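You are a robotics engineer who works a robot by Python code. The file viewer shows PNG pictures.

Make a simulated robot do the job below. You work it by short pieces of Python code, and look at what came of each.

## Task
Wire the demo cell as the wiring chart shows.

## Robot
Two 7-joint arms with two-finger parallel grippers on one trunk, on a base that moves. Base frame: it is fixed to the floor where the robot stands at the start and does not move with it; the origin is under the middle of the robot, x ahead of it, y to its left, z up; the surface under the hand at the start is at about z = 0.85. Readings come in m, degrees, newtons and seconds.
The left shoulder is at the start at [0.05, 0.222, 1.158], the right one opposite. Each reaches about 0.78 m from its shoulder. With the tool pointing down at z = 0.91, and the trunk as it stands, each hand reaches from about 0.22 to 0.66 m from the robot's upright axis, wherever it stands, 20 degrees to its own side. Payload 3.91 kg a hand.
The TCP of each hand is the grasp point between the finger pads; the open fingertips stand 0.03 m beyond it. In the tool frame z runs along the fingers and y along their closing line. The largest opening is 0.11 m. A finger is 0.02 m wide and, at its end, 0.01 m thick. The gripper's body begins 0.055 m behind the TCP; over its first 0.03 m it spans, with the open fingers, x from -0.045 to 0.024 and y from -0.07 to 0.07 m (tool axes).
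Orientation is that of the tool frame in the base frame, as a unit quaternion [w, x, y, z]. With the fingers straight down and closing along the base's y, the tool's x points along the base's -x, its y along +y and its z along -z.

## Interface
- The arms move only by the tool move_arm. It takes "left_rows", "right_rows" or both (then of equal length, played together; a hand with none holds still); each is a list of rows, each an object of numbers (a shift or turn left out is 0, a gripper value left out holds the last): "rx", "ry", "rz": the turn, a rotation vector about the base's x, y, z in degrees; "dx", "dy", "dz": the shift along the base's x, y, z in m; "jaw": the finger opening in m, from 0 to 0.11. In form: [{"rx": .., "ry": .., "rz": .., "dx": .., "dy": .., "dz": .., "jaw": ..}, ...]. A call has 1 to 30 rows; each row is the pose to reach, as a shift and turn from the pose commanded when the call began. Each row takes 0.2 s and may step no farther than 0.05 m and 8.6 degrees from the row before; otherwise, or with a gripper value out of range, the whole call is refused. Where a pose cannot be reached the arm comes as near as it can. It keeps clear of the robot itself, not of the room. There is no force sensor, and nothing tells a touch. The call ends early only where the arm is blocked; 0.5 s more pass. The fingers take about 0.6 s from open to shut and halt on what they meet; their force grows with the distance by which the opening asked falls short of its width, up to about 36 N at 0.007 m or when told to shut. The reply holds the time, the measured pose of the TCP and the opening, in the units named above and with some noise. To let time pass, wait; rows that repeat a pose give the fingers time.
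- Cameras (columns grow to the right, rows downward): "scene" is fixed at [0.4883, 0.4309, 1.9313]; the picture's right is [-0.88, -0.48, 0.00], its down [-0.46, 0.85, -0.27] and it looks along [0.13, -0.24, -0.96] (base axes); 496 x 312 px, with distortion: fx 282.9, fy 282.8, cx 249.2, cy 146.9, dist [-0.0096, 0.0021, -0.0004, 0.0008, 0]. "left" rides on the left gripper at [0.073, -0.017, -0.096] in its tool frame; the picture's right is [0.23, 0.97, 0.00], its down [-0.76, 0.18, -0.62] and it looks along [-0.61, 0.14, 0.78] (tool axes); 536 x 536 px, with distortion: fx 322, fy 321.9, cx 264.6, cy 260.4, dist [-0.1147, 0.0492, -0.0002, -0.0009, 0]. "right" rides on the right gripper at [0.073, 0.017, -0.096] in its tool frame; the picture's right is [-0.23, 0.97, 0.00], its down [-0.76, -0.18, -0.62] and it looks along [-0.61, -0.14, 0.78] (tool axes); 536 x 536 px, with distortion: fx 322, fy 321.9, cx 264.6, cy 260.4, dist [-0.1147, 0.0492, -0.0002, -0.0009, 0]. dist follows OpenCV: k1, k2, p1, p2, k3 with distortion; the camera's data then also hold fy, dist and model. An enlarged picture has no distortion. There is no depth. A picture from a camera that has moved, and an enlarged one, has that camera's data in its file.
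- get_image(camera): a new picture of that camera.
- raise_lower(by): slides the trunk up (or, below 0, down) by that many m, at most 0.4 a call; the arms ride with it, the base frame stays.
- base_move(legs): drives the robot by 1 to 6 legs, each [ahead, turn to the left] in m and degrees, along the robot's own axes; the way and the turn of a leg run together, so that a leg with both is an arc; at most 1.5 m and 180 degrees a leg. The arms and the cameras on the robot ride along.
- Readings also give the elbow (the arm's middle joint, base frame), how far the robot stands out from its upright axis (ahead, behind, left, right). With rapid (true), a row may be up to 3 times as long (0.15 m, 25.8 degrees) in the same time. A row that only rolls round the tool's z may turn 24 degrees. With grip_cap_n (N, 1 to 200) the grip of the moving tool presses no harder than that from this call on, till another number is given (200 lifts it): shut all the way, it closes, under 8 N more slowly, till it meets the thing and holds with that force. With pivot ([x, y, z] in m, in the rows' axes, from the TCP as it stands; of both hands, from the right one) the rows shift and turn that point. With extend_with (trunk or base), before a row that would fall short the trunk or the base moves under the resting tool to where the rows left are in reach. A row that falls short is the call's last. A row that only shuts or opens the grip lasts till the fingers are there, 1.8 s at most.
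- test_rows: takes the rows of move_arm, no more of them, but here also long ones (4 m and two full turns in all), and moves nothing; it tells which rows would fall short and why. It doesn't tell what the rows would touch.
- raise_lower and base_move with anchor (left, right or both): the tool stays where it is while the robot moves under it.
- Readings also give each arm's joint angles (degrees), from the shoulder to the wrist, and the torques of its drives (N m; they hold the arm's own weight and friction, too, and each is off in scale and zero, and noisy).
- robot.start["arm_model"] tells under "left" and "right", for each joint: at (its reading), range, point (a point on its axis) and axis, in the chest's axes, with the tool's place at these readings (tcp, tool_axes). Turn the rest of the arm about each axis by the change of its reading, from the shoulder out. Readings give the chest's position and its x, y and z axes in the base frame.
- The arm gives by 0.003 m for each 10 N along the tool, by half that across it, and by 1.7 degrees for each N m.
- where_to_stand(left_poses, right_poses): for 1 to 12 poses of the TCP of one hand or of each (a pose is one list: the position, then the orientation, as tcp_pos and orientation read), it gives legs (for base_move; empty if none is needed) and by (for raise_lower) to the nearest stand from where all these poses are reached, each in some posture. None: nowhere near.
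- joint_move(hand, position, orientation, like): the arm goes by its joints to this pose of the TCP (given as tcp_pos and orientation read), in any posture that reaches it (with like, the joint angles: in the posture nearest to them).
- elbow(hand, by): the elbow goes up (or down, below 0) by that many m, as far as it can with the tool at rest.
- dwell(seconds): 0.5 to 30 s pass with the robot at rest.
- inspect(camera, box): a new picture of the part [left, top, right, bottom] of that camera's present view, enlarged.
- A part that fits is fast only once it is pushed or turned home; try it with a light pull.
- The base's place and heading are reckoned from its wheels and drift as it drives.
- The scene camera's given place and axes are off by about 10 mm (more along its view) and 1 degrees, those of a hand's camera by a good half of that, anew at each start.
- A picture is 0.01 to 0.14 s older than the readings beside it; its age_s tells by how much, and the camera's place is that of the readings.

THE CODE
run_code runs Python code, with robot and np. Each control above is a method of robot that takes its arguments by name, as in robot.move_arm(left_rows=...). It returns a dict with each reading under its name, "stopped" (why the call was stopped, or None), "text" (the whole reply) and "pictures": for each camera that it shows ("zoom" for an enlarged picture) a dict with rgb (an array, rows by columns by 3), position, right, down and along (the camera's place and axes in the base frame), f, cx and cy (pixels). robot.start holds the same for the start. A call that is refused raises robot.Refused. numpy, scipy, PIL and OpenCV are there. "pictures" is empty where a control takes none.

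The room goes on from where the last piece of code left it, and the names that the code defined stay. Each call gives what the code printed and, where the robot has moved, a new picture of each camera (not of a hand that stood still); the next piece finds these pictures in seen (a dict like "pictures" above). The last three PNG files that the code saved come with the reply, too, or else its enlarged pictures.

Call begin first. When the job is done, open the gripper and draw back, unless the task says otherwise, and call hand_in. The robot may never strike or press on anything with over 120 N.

Request:
begin()

```text
The code runs in /workdir/runs/start0.
time: 0.0
left_tcp_pos: [0.2908, 0.179, 1.2305]
left_orientation: [0.0, 0.001, 1.0, 0.0]
left_finger_gap: 0.1103
left_joint angles: [-12.3, 139.4, 52.5, 112.4, -33.9, 93.6, -126.2]
left_joint torques: [5.66, 2.75, 2.8, -3.96, 0.01, -0.04, 0.01]
left_elbow: [0.1117, 0.4051, 1.3835]
right_tcp_pos: [0.3945, -0.0839, 1.1628]
right_orientation: [0.0, 0.0, 1.0, 0.0]
right_finger_gap: 0.11
right_joint angles: [102.5, 25.1, -68.0, 96.6, -74.2, 115.2, -102.7]
right_joint torques: [11.01, -0.03, 4.91, -1.26, 0.12, 0.22, -0.04]
right_elbow: [0.3176, -0.3342, 1.2211]
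trunk travel left (down, up): [-0.4, 0.082]
robot x, y, heading: [0.0029, 0.0003, 0.1]
stands out: [0.44, 0.293, 0.475, 0.399]
chest position: [0.0011, -0.0004, 1.1585]
chest axes: [[1.0, 0.0, 0.0], [0.0, 1.0, 0.0], [0.0, 0.0, 1.0]]
at 0 s; pictures: scene, right, left
```

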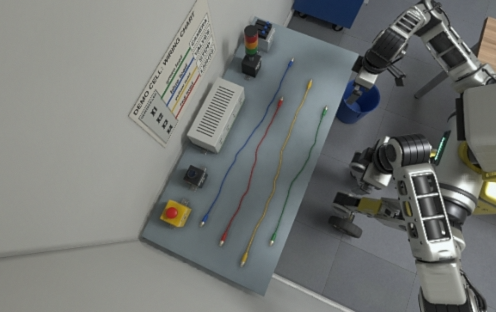

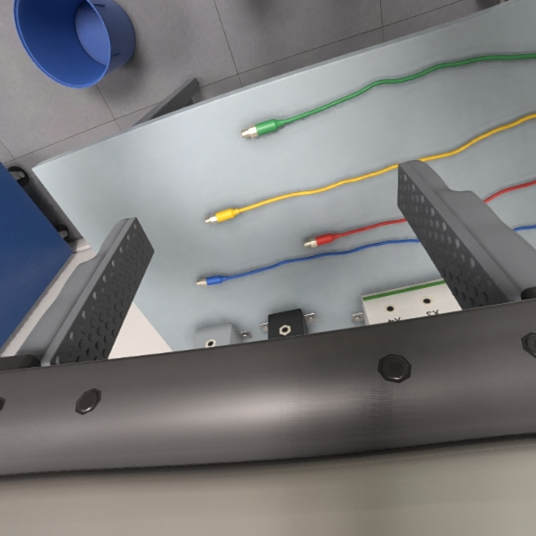

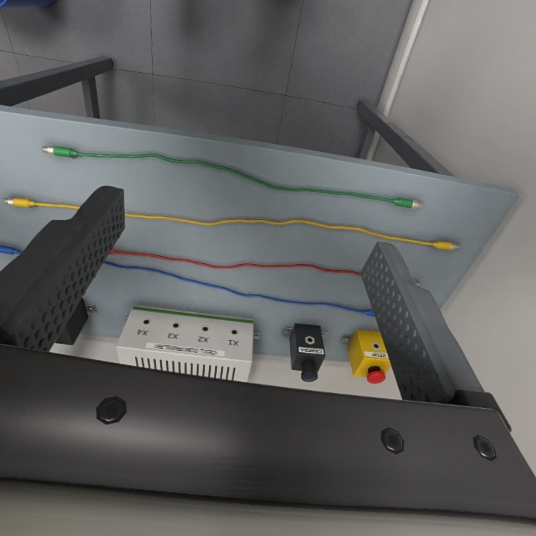

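```python
import numpy as np, cv2
from PIL import Image
print(robot.start.keys())
print(robot.start['arm_model'])
for k,v in robot.start['pictures'].items():
    print(k,{a:b for a,b in v.items() if a!='rgb'})
r=robot.inspect(camera='scene',box=[115,0,235,150])
Image.fromarray(r['pictures']['zoom']['rgb']).save('a.png')
r=robot.inspect(camera='scene',box=[140,120,260,240])
Image.fromarray(r['pictures']['zoom']['rgb']).save('b.png')
r=robot.inspect(camera='scene',box=[190,0,340,150])
Image.fromarray(r['pictures']['zoom']['rgb']).save('c.png')
print(r['text'])
```

```text
dict_keys(['stopped', 'text', 'time', 'left_tcp_pos', 'left_orientation', 'left_finger_gap', 'left_joint angles', 'left_joint torques', 'left_elbow', 'right_tcp_pos', 'right_orientation', 'right_finger_gap', 'right_joint angles', 'right_joint torques', 'right_elbow', 'trunk travel left (down, up)', 'robot x, y, heading', 'stands out', 'chest position', 'chest axes', 'pictures', 'arm_model'])
{'left': {'at': [-12.3, 139.41, 52.49, 112.43, -33.87, 93.6, -126.23], 'range': [[-66.0, 170.0], [-23.0, 147.0], [-147.0, 147.0], [2.0, 144.0], [-164.0, 164.0], [-115.0, 115.0], [-172.0, 172.0]], 'point': [[0.05, 0.1578, 0.0], [0.05, 0.2222, 0.0], [0.0644, 0.2803, 0.0662], [0.1123, 0.4038, 0.2283], [0.175, 0.3371, 0.2507], [0.2905, 0.1794, 0.263], [0.2905, 0.1794, 0.208]], 'axis': [[0.0, -1.0, 0.0], [0.977, 0.0, -0.2131], [-0.1618, -0.6506, -0.7419], [0.6906, 0.4624, -0.5561], [-0.5899, 0.805, -0.063], [0.8066, 0.591, 0.0001], [-0.0002, 0.0002, 1.0]], 'slides': [False, False, False, False, False, False, False], 'tcp': [0.2906, 0.1794, 0.073], 'tool_axes': [[-1.0, 0.0, -0.0002], [0.0, 1.0, -0.0002], [0.0002, -0.0002, -1.0]]}, 'right': {'at': [102.49, 25.06, -67.99, 96.59, -74.2, 115.16, -102.67], 'range': [[-66.0, 170.0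], [-23.0, 147.0], [-147.0, 147.0], [2.0, 144.0], [-164.0, 164.0], [-115.0, 115.0], [-172.0, 172.0]], 'point': [[0.05, -0.1578, 0.0], [0.05, -0.2222, 0.0], [0.129, -0.2601, 0.0175], [0.3193, -0.3315, 0.0673], [0.3558, -0.2566, 0.1114], [0.3948, -0.0837, 0.1947], [0.3948, -0.0837, 0.1397]], 'axis': [[0.0, -1.0, 0.0], [0.2163, 0.0, -0.9763], [0.8845, -0.4235, 0.1959], [-0.3554, -0.3395, 0.8709], [0.1988, 0.883, 0.4253], [-0.9756, 0.2196, 0.0001], [0.0, 0.0001, -1.0]], 'slides': [False, False, False, False, False, False, False], 'tcp': [0.3948, -0.0836, 0.0047], 'tool_axes': [[-1.0, 0.0003, 0.0], [0.0003, 1.0, 0.0001], [0.0, 0.0001, -1.0]]}}
scene {'position': array([0.4883, 0.4309, 1.9313]), 'right': array([-0.878 , -0.4786,  0.    ]), 'down': array([-0.4607,  0.8452, -0.2709]), 'along': array([ 0.1296, -0.2378, -0.9626]), 'f': 282.9, 'cx': 249.2, 'cy': 146.9, 'fy': 282.8, 'dist': array([-0.0096,  0.0021, -0.0004,  0.0008,  0.    ]), 'model': 'radial', 'age_s': 0.058}
right {'position': array([ 0.3218, -0.0685,  1.2593]), 'right': array([ 0.2275,  0.9738, -0.001 ]), 'down': array([ 0.761 , -0.1772,  0.6242]), 'along': array([ 0.6075, -0.1426, -0.7813]), 'f': 322.0, 'cx': 264.6, 'cy': 260.4, 'fy': 321.9, 'dist': array([-0.1147,  0.0492, -0.0002, -0.0009,  0.    ]), 'model': 'radial', 'age_s': 0.027}
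left {'position': array([0.2178, 0.1612, 1.3269]), 'right': array([-0.2277,  0.9737, -0.0011]), 'down': array([0.7621, 0.1788, 0.6223]), 'along': array([ 0.6062,  0.1408, -0.7827]), 'f': 322.0, 'cx': 264.6, 'cy': 260.4, 'fy': 321.9, 'dist': array([-0.1147,  0.0492, -0.0002, -0.0009,  0.    ]), 'model': 'radial', 'age_s': 0.028}
2.07 times; it has an f, cx and cy of its own
at 0 s; pictures: a.png, b.png, c.png
```

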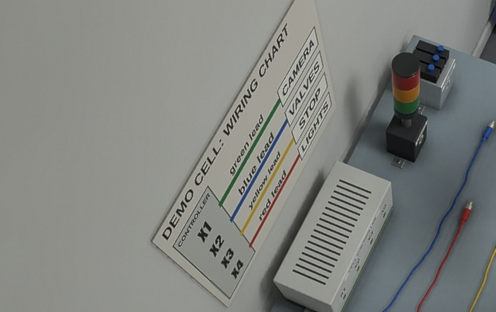

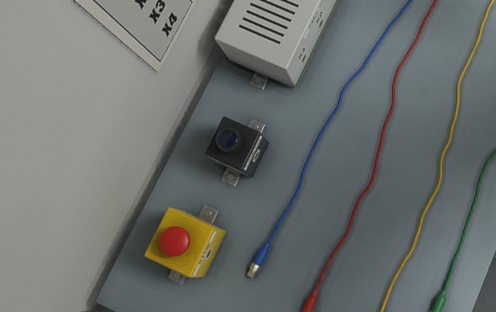

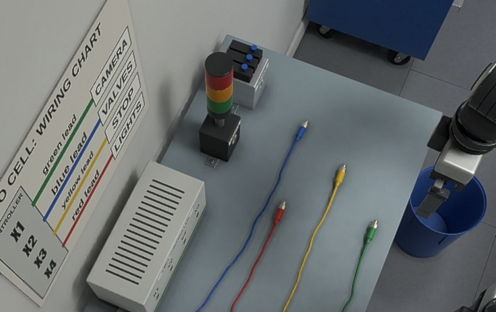

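```python
def insp(cam,box,name=None):
    r=robot.inspect(camera=cam,box=[int(b) for b in box]); p=r['pictures']['zoom']
    if name: Image.fromarray(p['rgb']).save(name)
    return p
p=insp('scene',[120,10,230,150])
im=Image.fromarray(p['rgb']).rotate(-60,expand=True,resample=Image.BICUBIC); im=im.resize((im.width*2,im.height*2),Image.LANCZOS); im.save('a.png')
p=insp('left',[100,270,280,400],'b.png')
p=insp('left',[270,180,470,400],'c.png')
print({a:b for a,b in p.items() if a!='rgb'},p['rgb'].shape)
```

```text
{'position': array([0.2178, 0.1612, 1.3269]), 'right': array([-0.2277,  0.9737, -0.0011]), 'down': array([0.7621, 0.1788, 0.6223]), 'along': array([ 0.6062,  0.1408, -0.7827]), 'f': 742.9, 'cx': 10.5, 'cy': 194.5, 'age_s': 0.028} (536, 536, 3)
at 0 s; pictures: a.png, b.png, c.png
```

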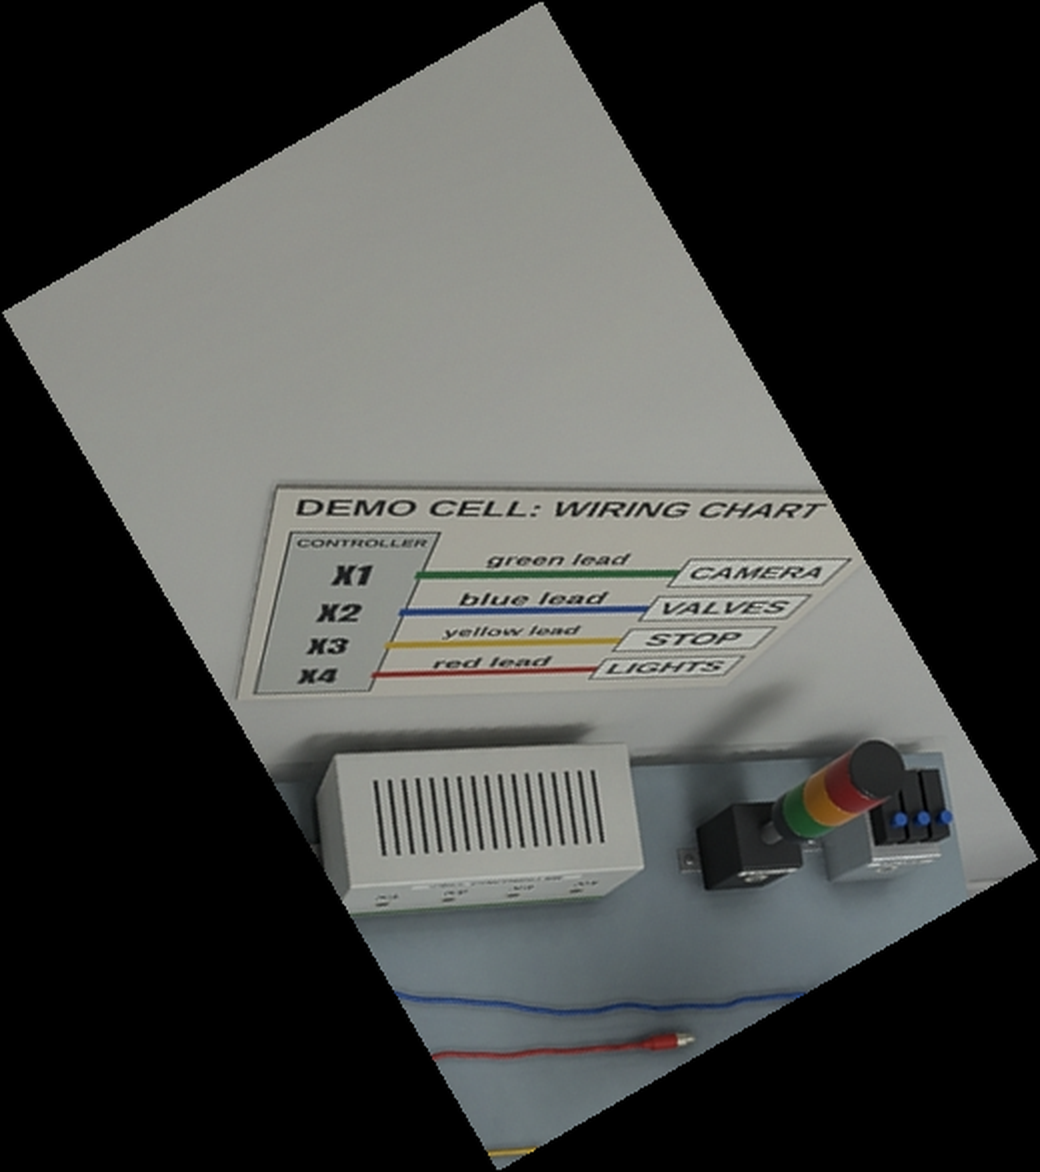

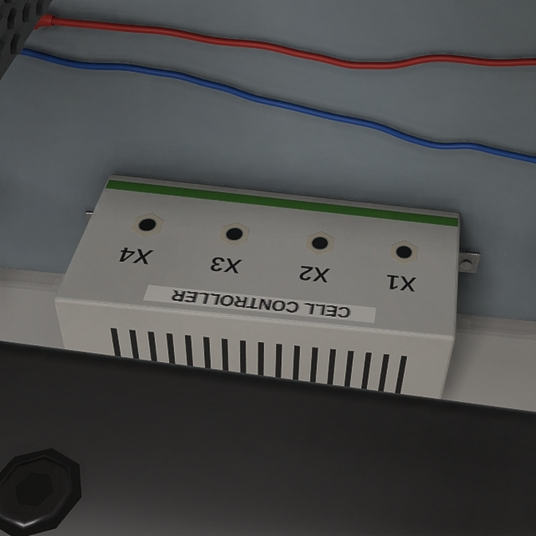

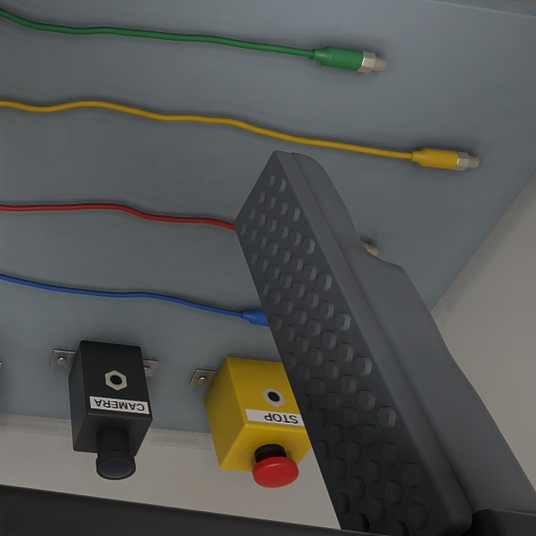

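```python
from scipy.spatial.transform import Rotation as Rot
def Rcam(p): 
    M=np.array([p['right'],p['down'],p['along']]).T
    U,S,Vt=np.linalg.svd(M); return U@Vt
def Kof(p): return np.array([[p['f'],0,p['cx']],[0,p.get('fy',p['f']),p['cy']],[0,0,1.]])
def nrm(p,uv):
    uv=np.array(uv,float).reshape(-1,1,2)
    d=p.get('dist',np.zeros(5))
    return cv2.undistortPointsIter(uv,Kof(p),np.array(d,float),None,None,(cv2.TERM_CRITERIA_COUNT|cv2.TERM_CRITERIA_EPS,50,1e-9)).reshape(-1,2)
def ray(p,uv):
    n=nrm(p,uv)[0]; d=Rcam(p)@np.array([n[0],n[1],1]); return np.array(p['position'],float),d/np.linalg.norm(d)
def onz(p,uv,z):
    o,d=ray(p,uv); return o+d*(z-o[2])/d[2]
def proj(p,X):
    X=np.array(X,float).reshape(-1,3); Xc=(X-p['position'])@Rcam(p)
    uv,_=cv2.projectPoints(Xc,np.zeros(3),np.zeros(3),Kof(p),np.array(p.get('dist',np.zeros(5)),float))
    return uv.reshape(-1,2)
def tri(rays):
    A=np.zeros((3,3));b=np.zeros(3)
    for o,d in rays:
        M=np.eye(3)-np.outer(d,d);A+=M;b+=M@o
    X=np.linalg.solve(A,b)
    return X,[np.linalg.norm(np.cross(X-o,d)) for o,d in rays]
np.set_printoptions(precision=4,suppress=True,linewidth=150)
S=robot.start['pictures']
sc,L,Rr=S['scene'],S['left'],S['right']
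print('green R',tri([ray(sc,(325,110)),ray(L,(63,152)),ray(Rr,(265,128))]))
print('yellow R',tri([ray(sc,(309,85)),ray(L,(20,203)),ray(Rr,(226,215))]))
print('green L',tri([ray(sc,(274,237)),ray(L,(403,203))]))
print('yellow L',tri([ray(sc,(245,258)),ray(L,(443,245))]))
print('X4',tri([ray(L,(147,322)),ray(Rr,(390,309))]))
print('X3',tri([ray(L,(176,325)),ray(Rr,(427,300))]))
for n,uv in dict(bR=(290,64),rR=(280,103),bL=(204,220),rL=(223,238),t1=(252,15),t2=(360,54),t3=(264,296),t4=(139,237)).items(): print(n,onz(sc,uv,0.855))
for n,uv in dict(stop=(175,213),cam=(196,177),light=(251,66),valv=(262,35)).items(): print(n,onz(sc,uv,0.9))
insp('right',[170,250,350,370],'a.png')
insp('right',[190,90,350,250],'b.png')
```

```text
green R (array([ 0.4328, -0.0958,  0.883 ]), [np.float64(0.011402044492698197), np.float64(0.007342202718622406), np.float64(0.007074846741367976)])
yellow R (array([ 0.5378, -0.1763,  0.8757]), [np.float64(0.005253835954417213), np.float64(0.0031422746328403288), np.float64(0.007466637775784814)])
green L (array([0.395 , 0.4208, 0.8935]), [np.float64(7.4333046334647905e-06), np.float64(7.4333046335060435e-06)])
yellow L (array([0.4511, 0.5298, 0.8926]), [np.float64(0.00035605083212502406), np.float64(0.00035605083212487775)])
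X4 (array([0.744 , 0.0437, 0.9085]), [np.float64(0.0031883604177515993), np.float64(0.0031883604177517398)])
X3 (array([0.7336, 0.1018, 0.912 ]), [np.float64(0.003502462838077653), np.float64(0.0035024628380775176)])
bR [ 0.6566 -0.2451  0.855 ]
rR [ 0.6117 -0.0615  0.855 ]
bL [0.6456 0.4909 0.855 ]
rL [0.5524 0.5122 0.855 ]
t1 [ 0.9212 -0.3894  0.855 ]
t2 [ 0.4106 -0.4358  0.855 ]
t3 [0.3327 0.6101 0.855 ]
t4 [0.8223 0.6561 0.855 ]
stop [0.7421 0.5173 0.9   ]
cam [0.744  0.3709 0.9   ]
light [ 0.7865 -0.1316  0.9   ]
valv [ 0.8168 -0.2855  0.9   ]
at 0 s; pictures: a.png, b.png
```

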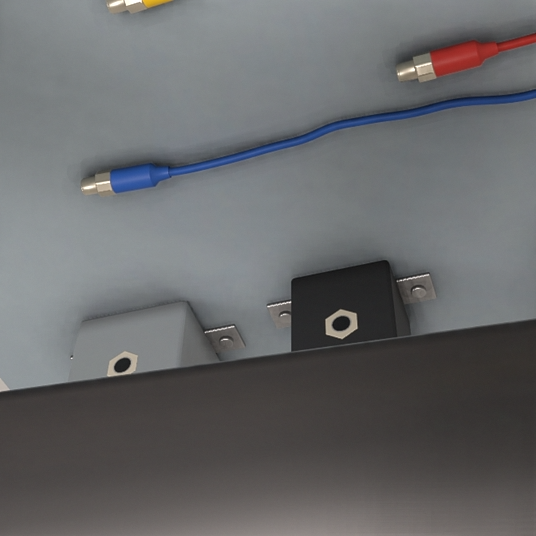

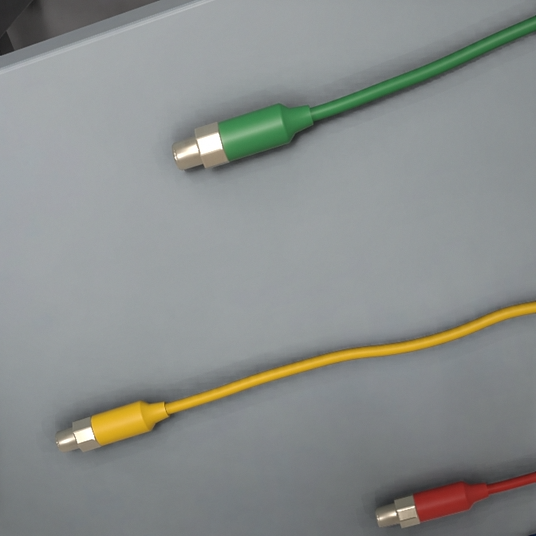

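```python
import time
print('skirt sc',onz(sc,(275,273),0),onz(sc,(355,311),0))
print('skirt L',onz(L,(368,158),0),onz(L,(414,0),0))
print('legs L',onz(L,(112,63),0),onz(L,(360,103),0))
print('leg R',onz(Rr,(196,82),0))
print('bucket',onz(Rr,(95,35),0),onz(sc,(355,108),0))
print('wheels',onz(sc,(345,228),0.05),onz(sc,(360,165),0.05),onz(sc,(335,200),0.1))
print('table edge L',onz(L,(0,106),0.85),onz(L,(260,146),0.85),onz(L,(520,190),0.85),onz(L,(445,305),0.85))
print('table edge R',onz(Rr,(33,168),0.85),onz(Rr,(300,72),0.85),onz(Rr,(500,5),0.85))
insp('scene',[300,90,496,312],'a.png')
insp('scene',[100,180,380,312],'b.png')
```

```text
skirt sc [0.2096 0.6024 0.    ] [-0.3187  0.5606  0.    ]
skirt L [0.5992 0.7034 0.    ] [0.0502 0.6335 0.    ]
legs L [ 0.4712 -0.356  -0.    ] [0.3995 0.5833 0.    ]
leg R [ 0.4545 -0.351   0.    ]
bucket [ 0.2335 -0.6305  0.    ] [ 0.2055 -0.6819  0.    ]
wheels [-0.0548  0.1465  0.05  ] [ 0.0199 -0.2817  0.05  ] [0.0846 0.0258 0.1   ]
table edge L [ 0.3978 -0.1875  0.85  ] [0.3764 0.1907 0.85  ] [0.3393 0.6348 0.85  ] [0.6187 0.6648 0.85  ]
table edge R [ 0.408 -0.418  0.85 ] [ 0.3822 -0.0416  0.85  ] [0.3653 0.1722 0.85  ]
at 0 s; pictures: a.png, b.png
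```

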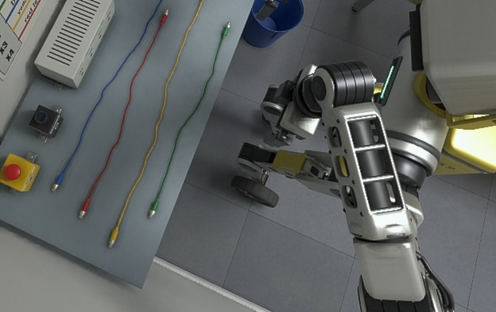

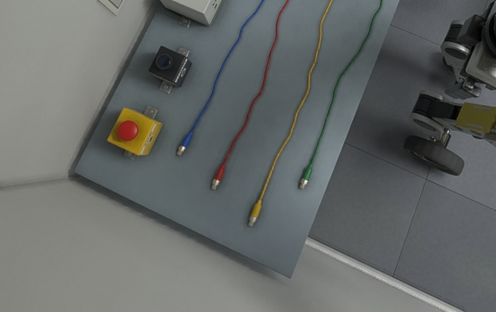

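```python
from scipy.optimize import least_squares
AM=robot.start['arm_model']
def fk(h,q):
    m=AM[h]; R=np.eye(3); t=np.zeros(3); pts=[]
    for i in range(7):
        a=np.array(m['axis'][i]);a=a/np.linalg.norm(a);p=np.array(m['point'][i])
        pts.append(R@p+t)
        Ri=Rot.from_rotvec(a*np.radians(q[i]-m['at'][i])).as_matrix()
        t=t+R@(p-Ri@p); R=R@Ri
    return R@np.array(m['tcp'])+t, R@np.array(m['tool_axes']).T, np.array(pts)
def RT(yaw,tilt,roll=0):
    y,t=np.radians([yaw,tilt]); a=np.array([np.cos(y),np.sin(y),0]); ez=np.array([0,0,1.])
    z=np.sin(t)*a-np.cos(t)*ez; x=-np.cos(t)*a-np.sin(t)*ez
    R=np.array([x,np.cross(z,x),z]).T
    return Rot.from_rotvec(a*np.radians(roll)).as_matrix()@R
def ik(h,p,R,q0,w=1e-3):
    rg=np.array(AM[h]['range'])
    mid=rg.mean(1);hw=(rg[:,1]-rg[:,0])/2
    def f(q):
        P,Q,_=fk(h,q)
        return np.r_[P-p,0.3*Rot.from_matrix(Q@R.T).as_rotvec(),w*((q-mid)/hw)**3]
    s=least_squares(f,np.clip(q0,rg[:,0]+1,rg[:,1]-1),bounds=(rg[:,0],rg[:,1]),x_scale=50,max_nfev=60)
    return s.x,np.linalg.norm(s.fun[:6]),np.min(np.minimum(s.x-rg[:,0],rg[:,1]-s.x))
print(fk('left',AM['left']['at'])[:2])
rng=np.random.default_rng(0)
def iks(h,p,R,n=5):
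    rg=np.array(AM[h]['range']); out=[]
    for k in range(n):
        q0=rng.uniform(rg[:,0]*0.7,rg[:,1]*0.7) if k else np.array([20,30,0,80,0,0,0.])
        q,e,m=ik(h,p,R,q0)
        if e<0.002: out.append((m,q))
    out.sort(key=lambda x:-x[0]); return out
psi=4.3
def toChest(P,adv,zc):
    Rz=Rot.from_euler('z',psi,degrees=True).as_matrix()
    return Rz.T@np.array(P)-np.array([adv,0,zc])
T=[('left','bL',(0.64,0.485,0.858),90),('left','rL',(0.55,0.5,0.858),90),('left','yL',(0.46,0.54,0.858),90),('left','gL',(0.41,0.43,0.858),90),
('right','bR',(0.65,-0.24,0.858),-90),('right','rR',(0.61,-0.06,0.858),-90),('right','yR',(0.55,-0.18,0.858),-90),('right','gR',(0.45,-0.10,0.858),-90),('left','gR',(0.45,-0.10,0.858),-90),
('left','STOP',(0.69,0.51,0.89),0),('left','X4',(0.72,0.05,0.9),0),('left','X1',(0.71,0.21,0.9),0),('right','X1',(0.71,0.21,0.9),0),('right','X3',(0.72,0.1,0.9),0),('right','VAL',(0.77,-0.28,0.89),0)]
t0=time.time()
for adv in (0.15,):
  for h,n,P,yaw in T:
    R=RT(yaw,25); p=toChest(P,adv,1.158)-0.024*R[:,2]
    o=iks(h,p,R)
    print(adv,h,n,[(round(m),np.round(q).astype(int).tolist(),np.round(fk(h,q)[2][3],2).tolist()) for m,q in o[:2]])
print(time.time()-t0)
```

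```text
(array([0.2906, 0.1794, 0.073 ]), array([[-1.    ,  0.    ,  0.0002],
       [ 0.    ,  1.    , -0.0002],
       [-0.0002, -0.0002, -1.    ]]))
0.15 left bL [(19, [65, 47, -68, 70, -130, 96, -70], [0.25, 0.43, -0.09]), (19, [64, 47, -67, 70, 49, -96, 110], [0.25, 0.43, -0.09])]
0.15 left rL [(28, [81, 66, -99, 95, -117, 87, -57], [0.19, 0.49, -0.02]), (26, [77, 66, -93, 95, -118, 89, -57], [0.18, 0.49, -0.03])]
0.15 left yL [(29, [57, 84, -76, 110, -122, 86, -60], [0.09, 0.52, -0.02]), (29, [49, 84, -67, 110, 58, -86, 120], [0.09, 0.52, -0.03])]
0.15 left gL [(2, [10, -13, 28, 132, 138, 113, -143], [0.12, 0.16, -0.28]), (2, [10, -13, 28, 132, -42, -113, 37], [0.12, 0.16, -0.28])]
0.15 right bR [(21, [85, 40, -103, 90, 71, -94, 142], [0.29, -0.4, -0.02]), (4, [33, -16, 12, 90, 131, 111, -115], [0.22, -0.14, -0.23])]
0.15 right rR [(10, [88, 12, -108, 83, 82, -95, 162], [0.34, -0.27, -0.02]), (10, [90, 12, -110, 83, 84, -94, 162], [0.35, -0.26, -0.01])]
0.15 right yR [(25, [95, 35, -117, 111, -101, 90, -13], [0.3, -0.38, 0.01])]
0.15 right gR []
0.15 left gR [(31, [67, 8, -91, 109, 63, -69, 11], [0.32, 0.24, -0.11]), (30, [54, 7, -79, 109, 55, -80, 4], [0.29, 0.24, -0.17])]
0.15 left STOP [(49, [61, 60, -59, 71, 72, -66, 7], [0.2, 0.47, -0.07]), (43, [51, 56, -41, 71, 64, -72, 5], [0.2, 0.46, -0.1])]
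0.15 left X4 [(32, [82, 9, -90, 74, 59, -76, 69], [0.34, 0.25, -0.04]), (31, [90, 8, -102, 74, -111, 69, -107], [0.35, 0.24, -0.01])]
0.15 left X1 [(41, [78, 35, -85, 90, 60, -74, 58], [0.3, 0.38, -0.05]), (41, [78, 35, -85, 90, 60, -74, 58], [0.3, 0.38, -0.05])]
0.15 right X1 []
0.15 right X3 [(24, [81, 1, -90, 65, 59, -77, 68], [0.34, -0.21, -0.04]), (24, [79, 1, -85, 65, 55, -79, 67], [0.34, -0.21, -0.06])]
0.15 right VAL [(48, [69, 52, -72, 79, 66, -67, 28], [0.24, -0.44, -0.06]), (39, [55, 46, -48, 79, 55, -76, 22], [0.23, -0.43, -0.11])]
11.075160264968872
at 0 s; pictures: none, as the robot has not moved
```

```python
r=robot.base_move(legs=[[0.15,4.0]])
print(r['text'])
```

```text
time: 1.7
left_tcp_pos: [0.4246, 0.2051, 1.2309]
left_orientation: [0.0, -0.035, 0.999, 0.0]
left_finger_gap: 0.1103
left_joint angles: [-12.3, 139.4, 52.5, 112.4, -33.9, 93.6, -126.2]
left_joint torques: [5.74, 2.95, 2.85, -4.08, 0.01, -0.03, -0.01]
left_elbow: [0.2315, 0.416, 1.3861]
right_tcp_pos: [0.5469, -0.0503, 1.162]
right_orientation: [0.0, -0.035, 0.999, 0.0]
right_finger_gap: 0.11
right_joint angles: [102.5, 25.0, -68.0, 96.6, -74.2, 115.2, -102.7]
right_joint torques: [10.94, 0.84, 4.88, -1.45, 0.12, 0.22, -0.07]
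right_elbow: [0.4863, -0.3042, 1.226]
trunk travel left (down, up): [-0.4, 0.082]
robot x, y, heading: [0.149, 0.006, 4.1]
stands out: [0.44, 0.293, 0.475, 0.399]
chest position: [0.1472, 0.0049, 1.1592]
chest axes: [[0.9976, 0.0692, -0.0004], [-0.0692, 0.9976, 0.0], [0.0004, 0.0001, 1.0]]
at 2 s; pictures: scene, right, left
```

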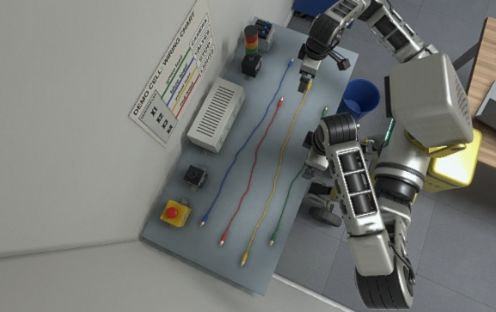

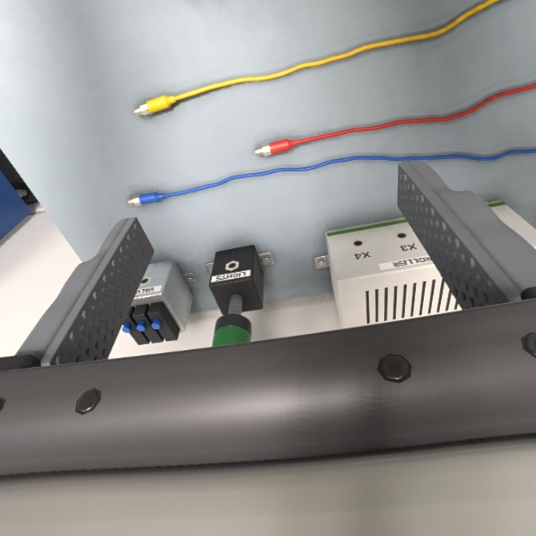

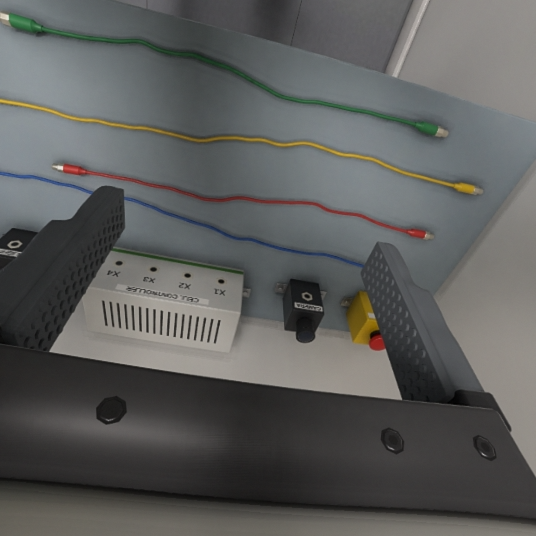

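```python
def q2R(q): return Rot.from_quat([q[1],q[2],q[3],q[0]]).as_matrix()
def R2q(R): q=Rot.from_matrix(R).as_quat(); return [float(q[3]),float(q[0]),float(q[1]),float(q[2])]
last=r
def meas(h,r=None):
    r=r or last
    return np.array(r[h+'_tcp_pos'],float),q2R(r[h+'_orientation'])
CMD={h:meas(h) for h in ('left','right')}
def mkrows(h,way,jaw=None,step=0.04,astep=7.5,base=None):
    p0,R0=base or CMD[h]; rows=[]; pa,Ra=p0,R0
    for p,R in way:
        p=np.array(p,float); rv=Rot.from_matrix(R@Ra.T).as_rotvec()
        n=max(1,int(np.ceil(max(np.linalg.norm(p-pa)/step,np.degrees(np.linalg.norm(rv))/astep)-1e-6)))
        for i in range(1,n+1):
            rows.append((pa+(p-pa)*i/n,Rot.from_rotvec(rv*i/n).as_matrix()@Ra))
        pa,Ra=p,R
    return rows
def torows(poses,base,jaw=None):
    p0,R0=base; out=[]
    for p,R in poses:
        d=p-p0; rv=np.degrees(Rot.from_matrix(R@R0.T).as_rotvec())
        w=dict(dx=float(d[0]),dy=float(d[1]),dz=float(d[2]),rx=float(rv[0]),ry=float(rv[1]),rz=float(rv[2]))
        if jaw is not None: w['jaw']=float(jaw)
        out.append(w)
    return out
def stat(h):
    p,R=meas(h); pc,Rc=CMD[h]
    print(h,'t',last['time'],'p',p,'err mm',np.round((p-pc)*1000,1),'deg',np.round(np.degrees(Rot.from_matrix(R@Rc.T).as_rotvec()),2),'gap',last[h+'_finger_gap'],'q',last[h+'_joint angles'],'elb',last[h+'_elbow'],'zc',last['chest position'][2])
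def path(h,way,jaw=None,step=0.04,astep=7.5,quiet=False,**kw):
    global last
    poses=mkrows(h,way,jaw,step,astep)
    while poses:
        ch,poses=poses[:30],poses[30:]
        last=robot.move_arm(**{h+'_rows':torows(ch,CMD[h],jaw)},**kw)
        if last['stopped']:
            print('STOPPED',last['stopped']); print(last['text']); CMD[h]=meas(h); raise RuntimeError('stopped')
        CMD[h]=ch[-1]
    if not quiet: stat(h)
    return last
def go(h,p,R=None,**kw): return path(h,[(p,CMD[h][1] if R is None else R)],**kw)
def test(h,way):
    poses=mkrows(h,way,step=0.08,astep=15)
    t=robot.test_rows(**{h+'_rows':torows(poses[:30],CMD[h])}); print(t['text']); return t
def jaw(h,j,**kw):
    global last
    last=robot.move_arm(**{h+'_rows':[{'jaw':j}]},**kw); stat(h); return last
test('right',[((0.58,-0.12,1.02),RT(4,25))])
for i in range(4):
    g=robot.get_image(camera='right'); print(g.keys()) if i==0 else None
    print(g.get('right_tcp_pos'),g.get('right_orientation'),g['pictures']['right']['position'],g['pictures']['right']['along'])
```

```text
every row is in reach
dict_keys(['stopped', 'text', 'taken', 'pictures'])
None None [ 0.4716 -0.0394  1.259 ] [ 0.6154 -0.0973 -0.7822]
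None None [ 0.4716 -0.0394  1.259 ] [ 0.6154 -0.0973 -0.7822]
None None [ 0.4716 -0.0394  1.259 ] [ 0.6154 -0.0973 -0.7822]
None None [ 0.4716 -0.0394  1.259 ] [ 0.6154 -0.0973 -0.7822]
at 2 s; pictures: scene
```

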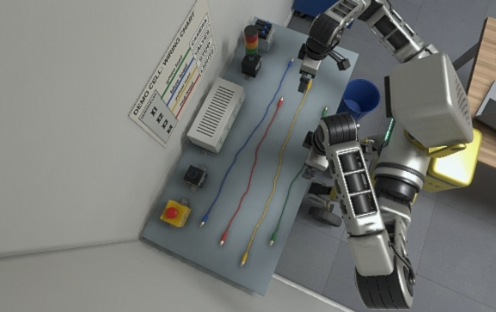

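```python
go('right',(0.58,-0.12,1.02),RT(4,25))
for i in range(5):
    last=robot.dwell(seconds=0.5); g=robot.get_image(camera='right')
    print(last['right_tcp_pos'],last['right_orientation'],g['pictures']['right']['position'],g['pictures']['right']['along'],g['pictures']['right']['right'])
```

```text
right t 3.1 p [ 0.5795 -0.1208  1.0209] err mm [-0.5 -0.8  0.9] deg [ 0.08 -0.07 -0.11] gap 0.11 q [95.9, 48.6, -88.8, 126.1, -107.9, 86.8, -102.2] elb [0.438, -0.4078, 1.1797] zc 1.1587
[0.5796, -0.121, 1.0209] [0.216, -0.034, 0.976, 0.008] [ 0.4714 -0.1112  1.0783] [ 0.8874 -0.0814 -0.4538] [0.1402 0.9853 0.0972]
[0.5796, -0.121, 1.021] [0.216, -0.034, 0.976, 0.008] [ 0.4715 -0.1111  1.0784] [ 0.8873 -0.0815 -0.454 ] [0.1402 0.9853 0.0971]
[0.5796, -0.1209, 1.021] [0.216, -0.034, 0.976, 0.008] [ 0.4714 -0.1111  1.0784] [ 0.8873 -0.0813 -0.454 ] [0.14   0.9854 0.0971]
[0.5796, -0.1209, 1.0209] [0.216, -0.034, 0.976, 0.008] [ 0.4714 -0.1111  1.0784] [ 0.8873 -0.0813 -0.454 ] [0.14   0.9854 0.0971]
[0.5796, -0.1209, 1.0209] [0.216, -0.034, 0.976, 0.008] [ 0.4714 -0.1111  1.0784] [ 0.8873 -0.0814 -0.454 ] [0.1401 0.9853 0.0971]
at 6 s; pictures: scene, right
```

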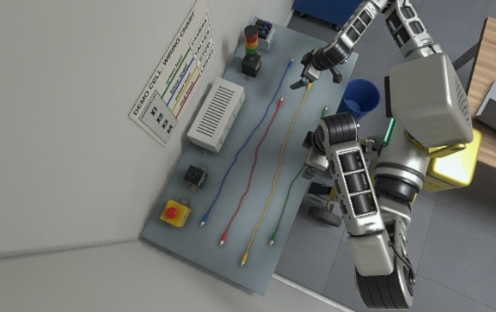

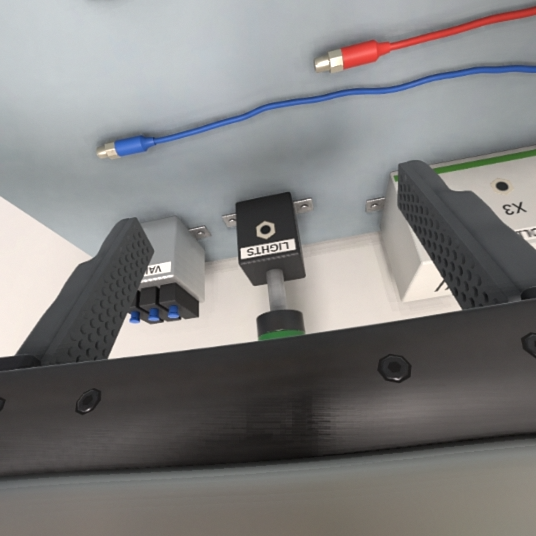

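```python
p1=insp('right',[220,185,310,275],'a.png'); p2=insp('right',[305,10,395,100],'b.png'); p3=insp('right',[455,140,535,220],'c.png')
print({a:b for a,b in p1.items() if a!='rgb'})
```

```text
{'position': array([ 0.4714, -0.1111,  1.0784]), 'right': array([0.1401, 0.9853, 0.0971]), 'down': array([ 0.4395, -0.1498,  0.8856]), 'along': array([ 0.8873, -0.0814, -0.454 ]), 'f': 1902.8, 'cx': 265.3, 'cy': 449.4, 'age_s': 0.053}
at 6 s; pictures: a.png, b.png, c.png
```

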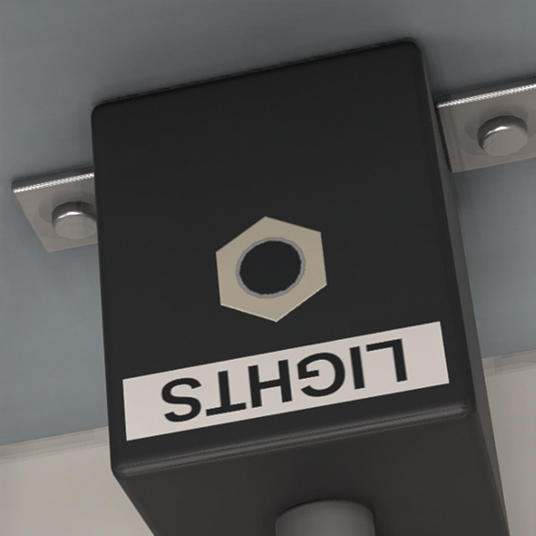

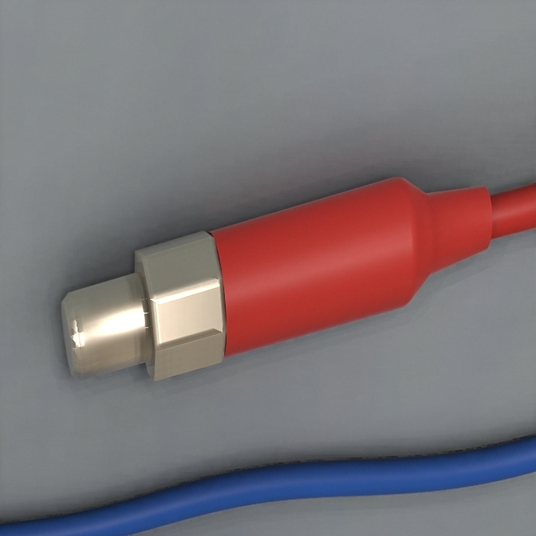

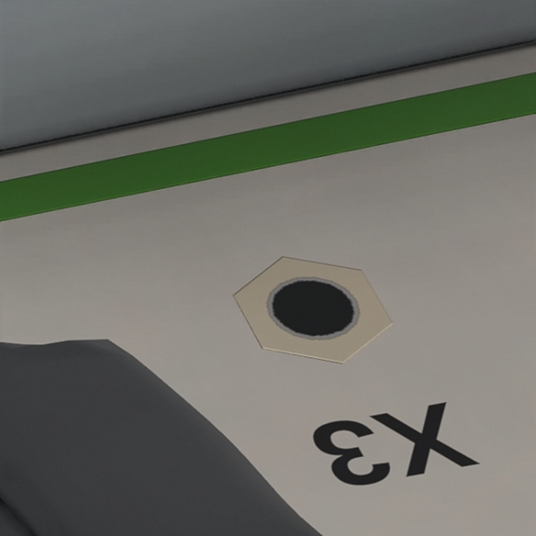

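```python
seen0=dict(seen)
R1=seen['right']
SOCK={}
SOCK['X4']=tri([ray(L,(147,322)),ray(Rr,(390,309))])[0]
SOCK['X3']=tri([ray(L,(176,325)),ray(Rr,(427,300)),ray(R1,(502,186))])[0]
SOCK['LIGHTS']=tri([ray(Rr,(285,330)),ray(R1,(265,230))])[0]
L2=robot.get_image(camera='left')['pictures']['left']
for n,a,b in [('X4',(147,322),(118,263)),('X3',(176,325),(153,269)),('X2',(205,328),(188,275)),('X1',(234,332),(221,281)),('CAMERA',(310,340),(307,296))]:
    SOCK[n],e=tri([ray(L,a),ray(L2,b)]); print(n,SOCK[n],e)
print(SOCK)
print('STOP',onz(L,(375,346),0.89),'VALVES',onz(Rr,(210,344),0.89))
def discs(p,dist,dia=0.0102):
    g=cv2.GaussianBlur(cv2.cvtColor(p['rgb'],cv2.COLOR_RGB2GRAY),(0,0),0.8).astype(np.float32)
    D=dia*p['f']/dist; out=[]
    for th in (25,35,45,55,70,85,100):
        cs,_=cv2.findContours((g<th).astype(np.uint8),cv2.RETR_LIST,cv2.CHAIN_APPROX_NONE)
        for c in cs:
            if len(c)<20: continue
            (x,y),(a,b),an=cv2.fitEllipse(c)
            if not(0.7*D<max(a,b)<1.6*D and min(a,b)>0.3*D): continue
            q=c[:,0,:]-[x,y]; t=np.radians(an); u=q@[np.cos(t),np.sin(t)]; v=q@[-np.sin(t),np.cos(t)]
            res=np.std(np.hypot(u/a*2,v/b*2))
            if res<0.035 and g[int(np.clip(y,0,535)),int(np.clip(x,0,535))]<th: out.append((x,y,a,b,th,res))
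    return out
def findsock(cam,pic,X,half=45,maxoff=1e9):
    uv=proj(pic,X)[0]; d=np.array(X)-pic['position']
    if d@pic['along']<0.55*np.linalg.norm(d) or not(8<uv[0]<528 and 8<uv[1]<345): return None
    c=np.clip(uv,half,536-half)
    z=insp(cam,[c[0]-half,c[1]-half,c[0]+half,c[1]+half])
    o=discs(z,d@pic['along'])
    if not o: return None
    o=np.array(o); pr=proj(z,X)[0]; k=np.argmin(np.linalg.norm(o[:,:2]-pr,axis=1))
    if np.linalg.norm(o[k,:2]-pr)>maxoff: return None
    sel=o[np.linalg.norm(o[:,:2]-o[k,:2],axis=1)<3]
    return z,np.median(sel[:,:2],axis=0),np.median(sel[:,2:4],axis=0)
for pz in (p1,p3): print(np.array(discs(pz,0.35)))
```

```text
X4 [0.7599 0.0401 0.9005] [np.float64(0.0008829471184840232), np.float64(0.0008829471184840682)]
X3 [0.7613 0.0992 0.8945] [np.float64(5.267739873333787e-05), np.float64(5.267739873331024e-05)]
X2 [0.761  0.1603 0.8903] [np.float64(0.0010893623180413799), np.float64(0.001089362318041402)]
X1 [0.7506 0.2204 0.8976] [np.float64(0.0006750566892887915), np.float64(0.0006750566892887873)]
CAMERA [0.74  0.383 0.898] [np.float64(0.00020433720206711943), np.float64(0.00020433720206717313)]
{'X4': array([0.7599, 0.0401, 0.9005]), 'X3': array([0.7613, 0.0992, 0.8945]), 'LIGHTS': array([ 0.7802, -0.1365,  0.8828]), 'X2': array([0.761 , 0.1603, 0.8903]), 'X1': array([0.7506, 0.2204, 0.8976]), 'CAMERA': array([0.74 , 0.383, 0.898])}
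STOP [0.7397 0.5389 0.89  ] VALVES [ 0.7815 -0.2815  0.89  ]
[[270.0537 267.1117  48.6132  59.2051  45.       0.0133]
 [270.0388 267.1711  49.3587  59.9398  55.       0.0135]
 [270.0494 267.1295  50.457   60.984   70.       0.0134]
 [270.026  267.1549  51.1186  61.9464  85.       0.0128]
 [270.0394 267.1332  52.124   62.6293 100.       0.0142]]
[[312.4384 307.7672  50.279   77.1425  35.       0.0129]
 [312.5207 307.8094  51.4878  78.4932  45.       0.0121]
 [312.4481 307.7751  52.3211  79.5575  55.       0.0122]
 [312.4163 307.796   53.3298  80.6369  70.       0.0128]
 [312.4531 307.7863  54.0606  81.6461  85.       0.0114]
 [312.4662 307.7827  55.1871  82.9675 100.       0.0125]]
at 6 s; pictures: none, as the robot has not moved
```

```python
SOCK['STOP']=np.array([0.73,0.535,0.893]); SOCK['VALVES']=np.array([0.79,-0.285,0.885])
OBS=[]; VIEWS=[]
def survey(h,names=None,maxoff=1e9):
    global last
    last=robot.dwell(seconds=0.5)
    pic=robot.get_image(camera=h)['pictures'][h]
    vid=len(VIEWS); VIEWS.append(dict(h=h,pic=pic,tcp=meas(h),q=last[h+'_joint angles']))
    got=[]
    for n in (names or SOCK):
        f=findsock(h,pic,SOCK[n],maxoff=maxoff)
        if f is None: continue
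        z,uv,ab=f
        OBS.append(dict(h=h,v=vid,n=n,xy=nrm(z,uv)[0],pos=np.array(z['position']),R=Rcam(z),ab=ab/z['f']))
        got.append((n,np.round((uv-proj(z,SOCK[n])[0])/z['f']*np.linalg.norm(SOCK[n]-z['position'])*1000,1).tolist()))
    print(vid,got)
survey('right')
PR=[((0.62,-0.25,0.98),4,25,0),((0.62,-0.25,0.98),40,25,0),((0.60,-0.10,1.0),40,10,0),((0.62,0.02,0.98),4,25,0),((0.62,-0.02,0.98),-30,25,0),((0.64,-0.14,0.98),-35,10,0),((0.65,-0.14,0.97),4,40,0),((0.64,-0.14,1.0),4,25,22),((0.64,-0.14,1.0),4,25,-22),((0.68,-0.2,0.95),4,25,0)]
for P,yw,ti,ro in PR:
    go('right',P,RT(yw,ti,ro)); survey('right')
```

```text
0 [('X3', [28.6, -15.0]), ('LIGHTS', [1.7, -1.2])]
right t 7.5 p [ 0.6192 -0.2506  0.9813] err mm [-0.8 -0.6  1.3] deg [0.05 0.04 0.  ] gap 0.11 q [89.3, 69.9, -90.1, 119.2, -110.0, 73.5, -127.7] elb [0.3503, -0.4746, 1.1541] zc 1.1587
1 [('VALVES', [8.0, -2.7])]
right t 9.6 p [ 0.6203 -0.2518  0.9801] err mm [ 0.3 -1.8  0.1] deg [-0.12  0.2  -2.6 ] gap 0.11 q [87.6, 73.4, -88.4, 113.4, -94.0, 65.0, -172.7] elb [0.335, -0.4845, 1.1545] zc 1.1588
2 [('X4', [16.3, -9.1]), ('X3', [-25.4, -10.8]), ('LIGHTS', [13.5, 2.0]), ('X2', [-74.8, -13.9])]
right t 11.3 p [ 0.6003 -0.1003  1.0016] err mm [ 0.3 -0.3  1.6] deg [-0.79 -0.1  -2.83] gap 0.11 q [95.8, 42.3, -91.1, 108.6, -90.9, 83.5, -146.7] elb [0.4564, -0.3832, 1.1813] zc 1.1574
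3 [('X4', [11.0, -8.2]), ('X3', [19.4, -5.0]), ('X2', [-32.7, -14.5])]
right t 13.4 p [0.6195 0.0203 0.9804] err mm [-0.5  0.3  0.4] deg [ 0.   -0.07 -2.94] gap 0.11 q [93.5, 18.5, -94.9, 101.9, -112.6, 84.4, -91.6] elb [0.5018, -0.2694, 1.1744] zc 1.1574
4 [('X4', [5.2, -12.5]), ('X3', [13.3, -11.9]), ('VALVES', [-19.3, -0.9])]
right t 15.2 p [ 0.6195 -0.0194  0.9803] err mm [-0.5  0.6  0.3] deg [ 0.07  0.18 -2.83] gap 0.11 q [93.2, 17.1, -94.5, 98.1, -109.5, 97.6, -63.2] elb [0.5058, -0.2579, 1.1744] zc 1.1574
5 [('X4', [7.5, -17.9]), ('LIGHTS', [-8.8, 4.1]), ('VALVES', [-9.8, 1.9])]
right t 16.9 p [ 0.6405 -0.1393  0.9816] err mm [0.5 0.7 1.6] deg [-0.47  0.46 -2.4 ] gap 0.11 q [91.2, 38.8, -89.7, 98.2, -98.6, 93.4, -79.7] elb [0.4685, -0.3648, 1.1637] zc 1.1574
6 [('LIGHTS', [-0.6, -2.0]), ('VALVES', [-4.9, -1.2])]
right t 19.1 p [ 0.6499 -0.1399  0.9708] err mm [-0.1  0.1  0.8] deg [ 0.72  0.15 -2.64] gap 0.11 q [91.0, 50.2, -99.3, 120.5, -133.5, 72.9, -97.6] elb [0.4324, -0.4113, 1.1574] zc 1.1567
7 [('LIGHTS', [3.3, -0.4])]
right t 20.8 p [ 0.6394 -0.1413  1.0009] err mm [-0.6 -1.3  0.9] deg [ 0.18  0.89 -2.19] gap 0.11 q [91.4, 58.9, -90.6, 114.2, -100.0, 59.6, -114.3] elb [0.4021, -0.4444, 1.1596] zc 1.1567
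8 [('X4', [11.6, -20.0]), ('X3', [26.8, -27.1]), ('LIGHTS', [3.9, -3.9]), ('X2', [-36.9, 12.1])]
right t 23.5 p [ 0.6416 -0.1423  1.0002] err mm [ 1.6 -2.3  0.2] deg [-0.   -1.2  -2.37] gap 0.11 q [100.3, 35.4, -102.9, 110.3, -115.2, 94.9, -107.6] elb [0.4739, -0.3508, 1.2019] zc 1.1626
9 [('LIGHTS', [2.0, -0.9]), ('VALVES', [-1.8, -4.0])]
right t 25.1 p [ 0.6795 -0.2005  0.9506] err mm [-0.5 -0.5  0.6] deg [ 0.3  -0.28 -2.65] gap 0.11 q [91.5, 53.6, -99.4, 105.1, -113.1, 67.8, -119.9] elb [0.4193, -0.4256, 1.1642] zc 1.1627
10 [('LIGHTS', [11.5, -1.3]), ('VALVES', [1.3, -1.9])]
at 26 s; pictures: scene, right, 102_zoom.png, 106_zoom.png, 107_zoom.png
```

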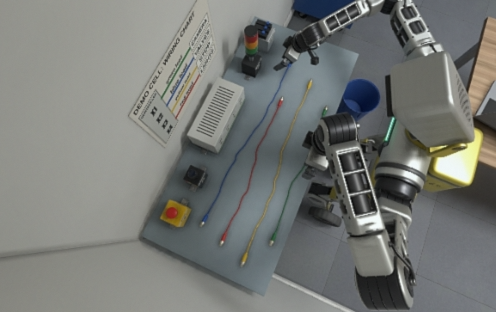

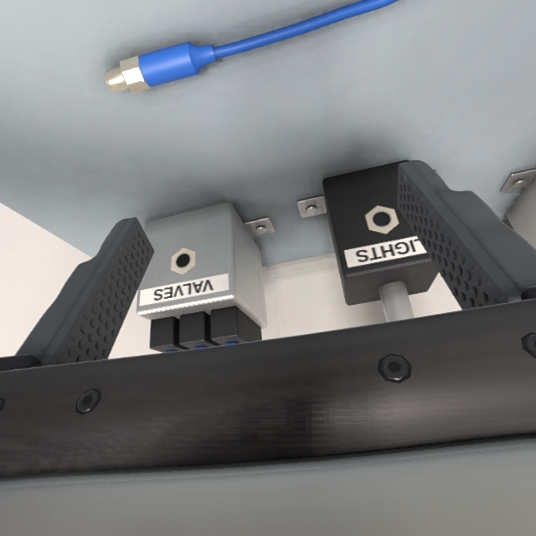

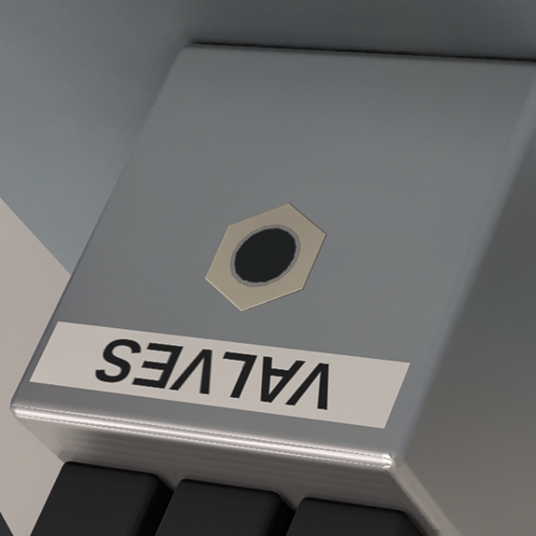

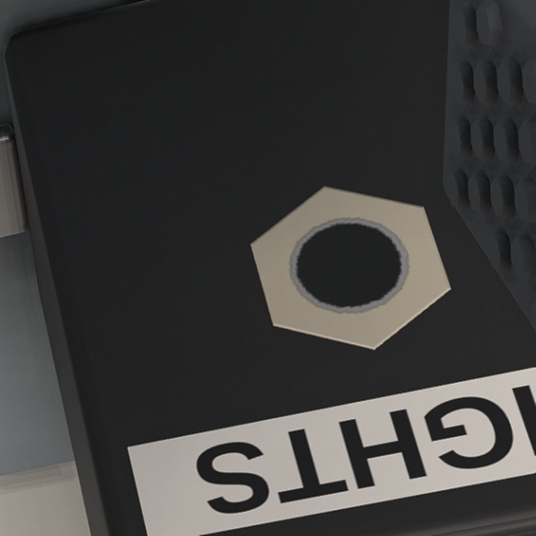

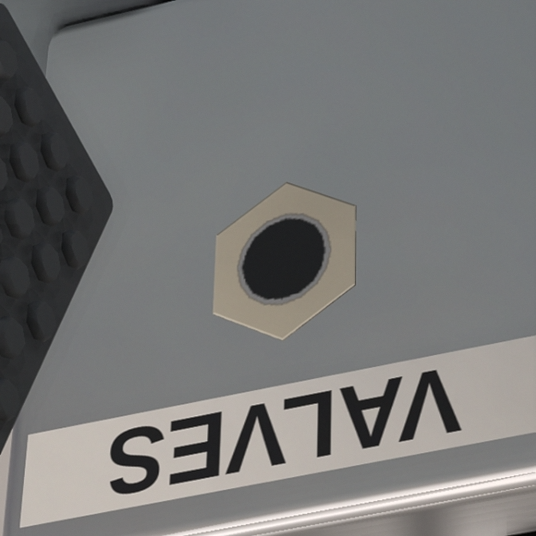

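```python
def sync(h): CMD[h]=meas(h)
sync('right')
def obsray(o,cal=None):
    R=o['R'];pos=o['pos']
    if cal is not None:
        pos=pos+R@cal[3:6]; R=R@Rot.from_rotvec(cal[:3]).as_matrix()
    d=R@np.r_[o['xy'],1]; return pos,d/np.linalg.norm(d)
for o in OBS:
    a,d=obsray(o); n=np.array([np.cos(np.radians(4.1)),np.sin(np.radians(4.1)),0])
    X=a+d*((np.array([0.74,0.04,0])-a)@n)/(d@n)
    print(o['v'],o['n'],X,o['ab'])
```

```text
0 X3 [0.7354 0.1041 0.902 ] [0.0279 0.0425]
0 LIGHTS [ 0.7524 -0.1326  0.8995] [0.0264 0.032 ]
1 VALVES [ 0.7625 -0.2734  0.8986] [0.0317 0.0372]
2 X4 [0.7402 0.0369 0.9009] [0.0168 0.0293]
2 X3 [0.7402 0.0369 0.9009] [0.0168 0.0293]
2 LIGHTS [ 0.7529 -0.1401  0.8995] [0.0259 0.0339]
2 X2 [0.7402 0.0369 0.9009] [0.0161 0.0285]
3 X4 [0.74   0.0393 0.9034] [0.0219 0.0329]
3 X3 [0.7358 0.0981 0.904 ] [0.0192 0.0324]
3 X2 [0.7358 0.0981 0.9039] [0.0191 0.0321]
4 X4 [0.7395 0.0464 0.8997] [0.0348 0.0419]
4 X3 [0.7353 0.1057 0.9002] [0.0361 0.0462]
4 VALVES [ 0.7622 -0.2698  0.8967] [0.0205 0.0362]
5 X4 [0.7393 0.0502 0.9021] [0.0448 0.0681]
5 LIGHTS [ 0.7518 -0.125   0.9005] [0.0215 0.0336]
5 VALVES [ 0.7616 -0.2614  0.8994] [0.0127 0.0267]
6 LIGHTS [ 0.752  -0.1272  0.906 ] [0.0339 0.05  ]
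6 VALVES [ 0.7617 -0.2621  0.9049] [0.0184 0.0346]
7 LIGHTS [ 0.7524 -0.1325  0.896 ] [0.0411 0.0457]
8 X4 [0.7397 0.0437 0.9033] [0.0287 0.0437]
8 X3 [0.7355 0.1026 0.904 ] [0.0275 0.0463]
8 LIGHTS [ 0.7524 -0.1332  0.9014] [0.0317 0.0397]
8 X2 [0.7355 0.1026 0.904 ] [0.0274 0.0463]
9 LIGHTS [ 0.7523 -0.1318  0.8998] [0.034  0.0429]
9 VALVES [ 0.7622 -0.2691  0.8985] [0.025  0.0348]
10 LIGHTS [ 0.7525 -0.1342  0.8999] [0.0448 0.0563]
10 VALVES [ 0.7623 -0.2715  0.8988] [0.037  0.0474]
at 26 s; pictures: none, as the robot has not moved
```

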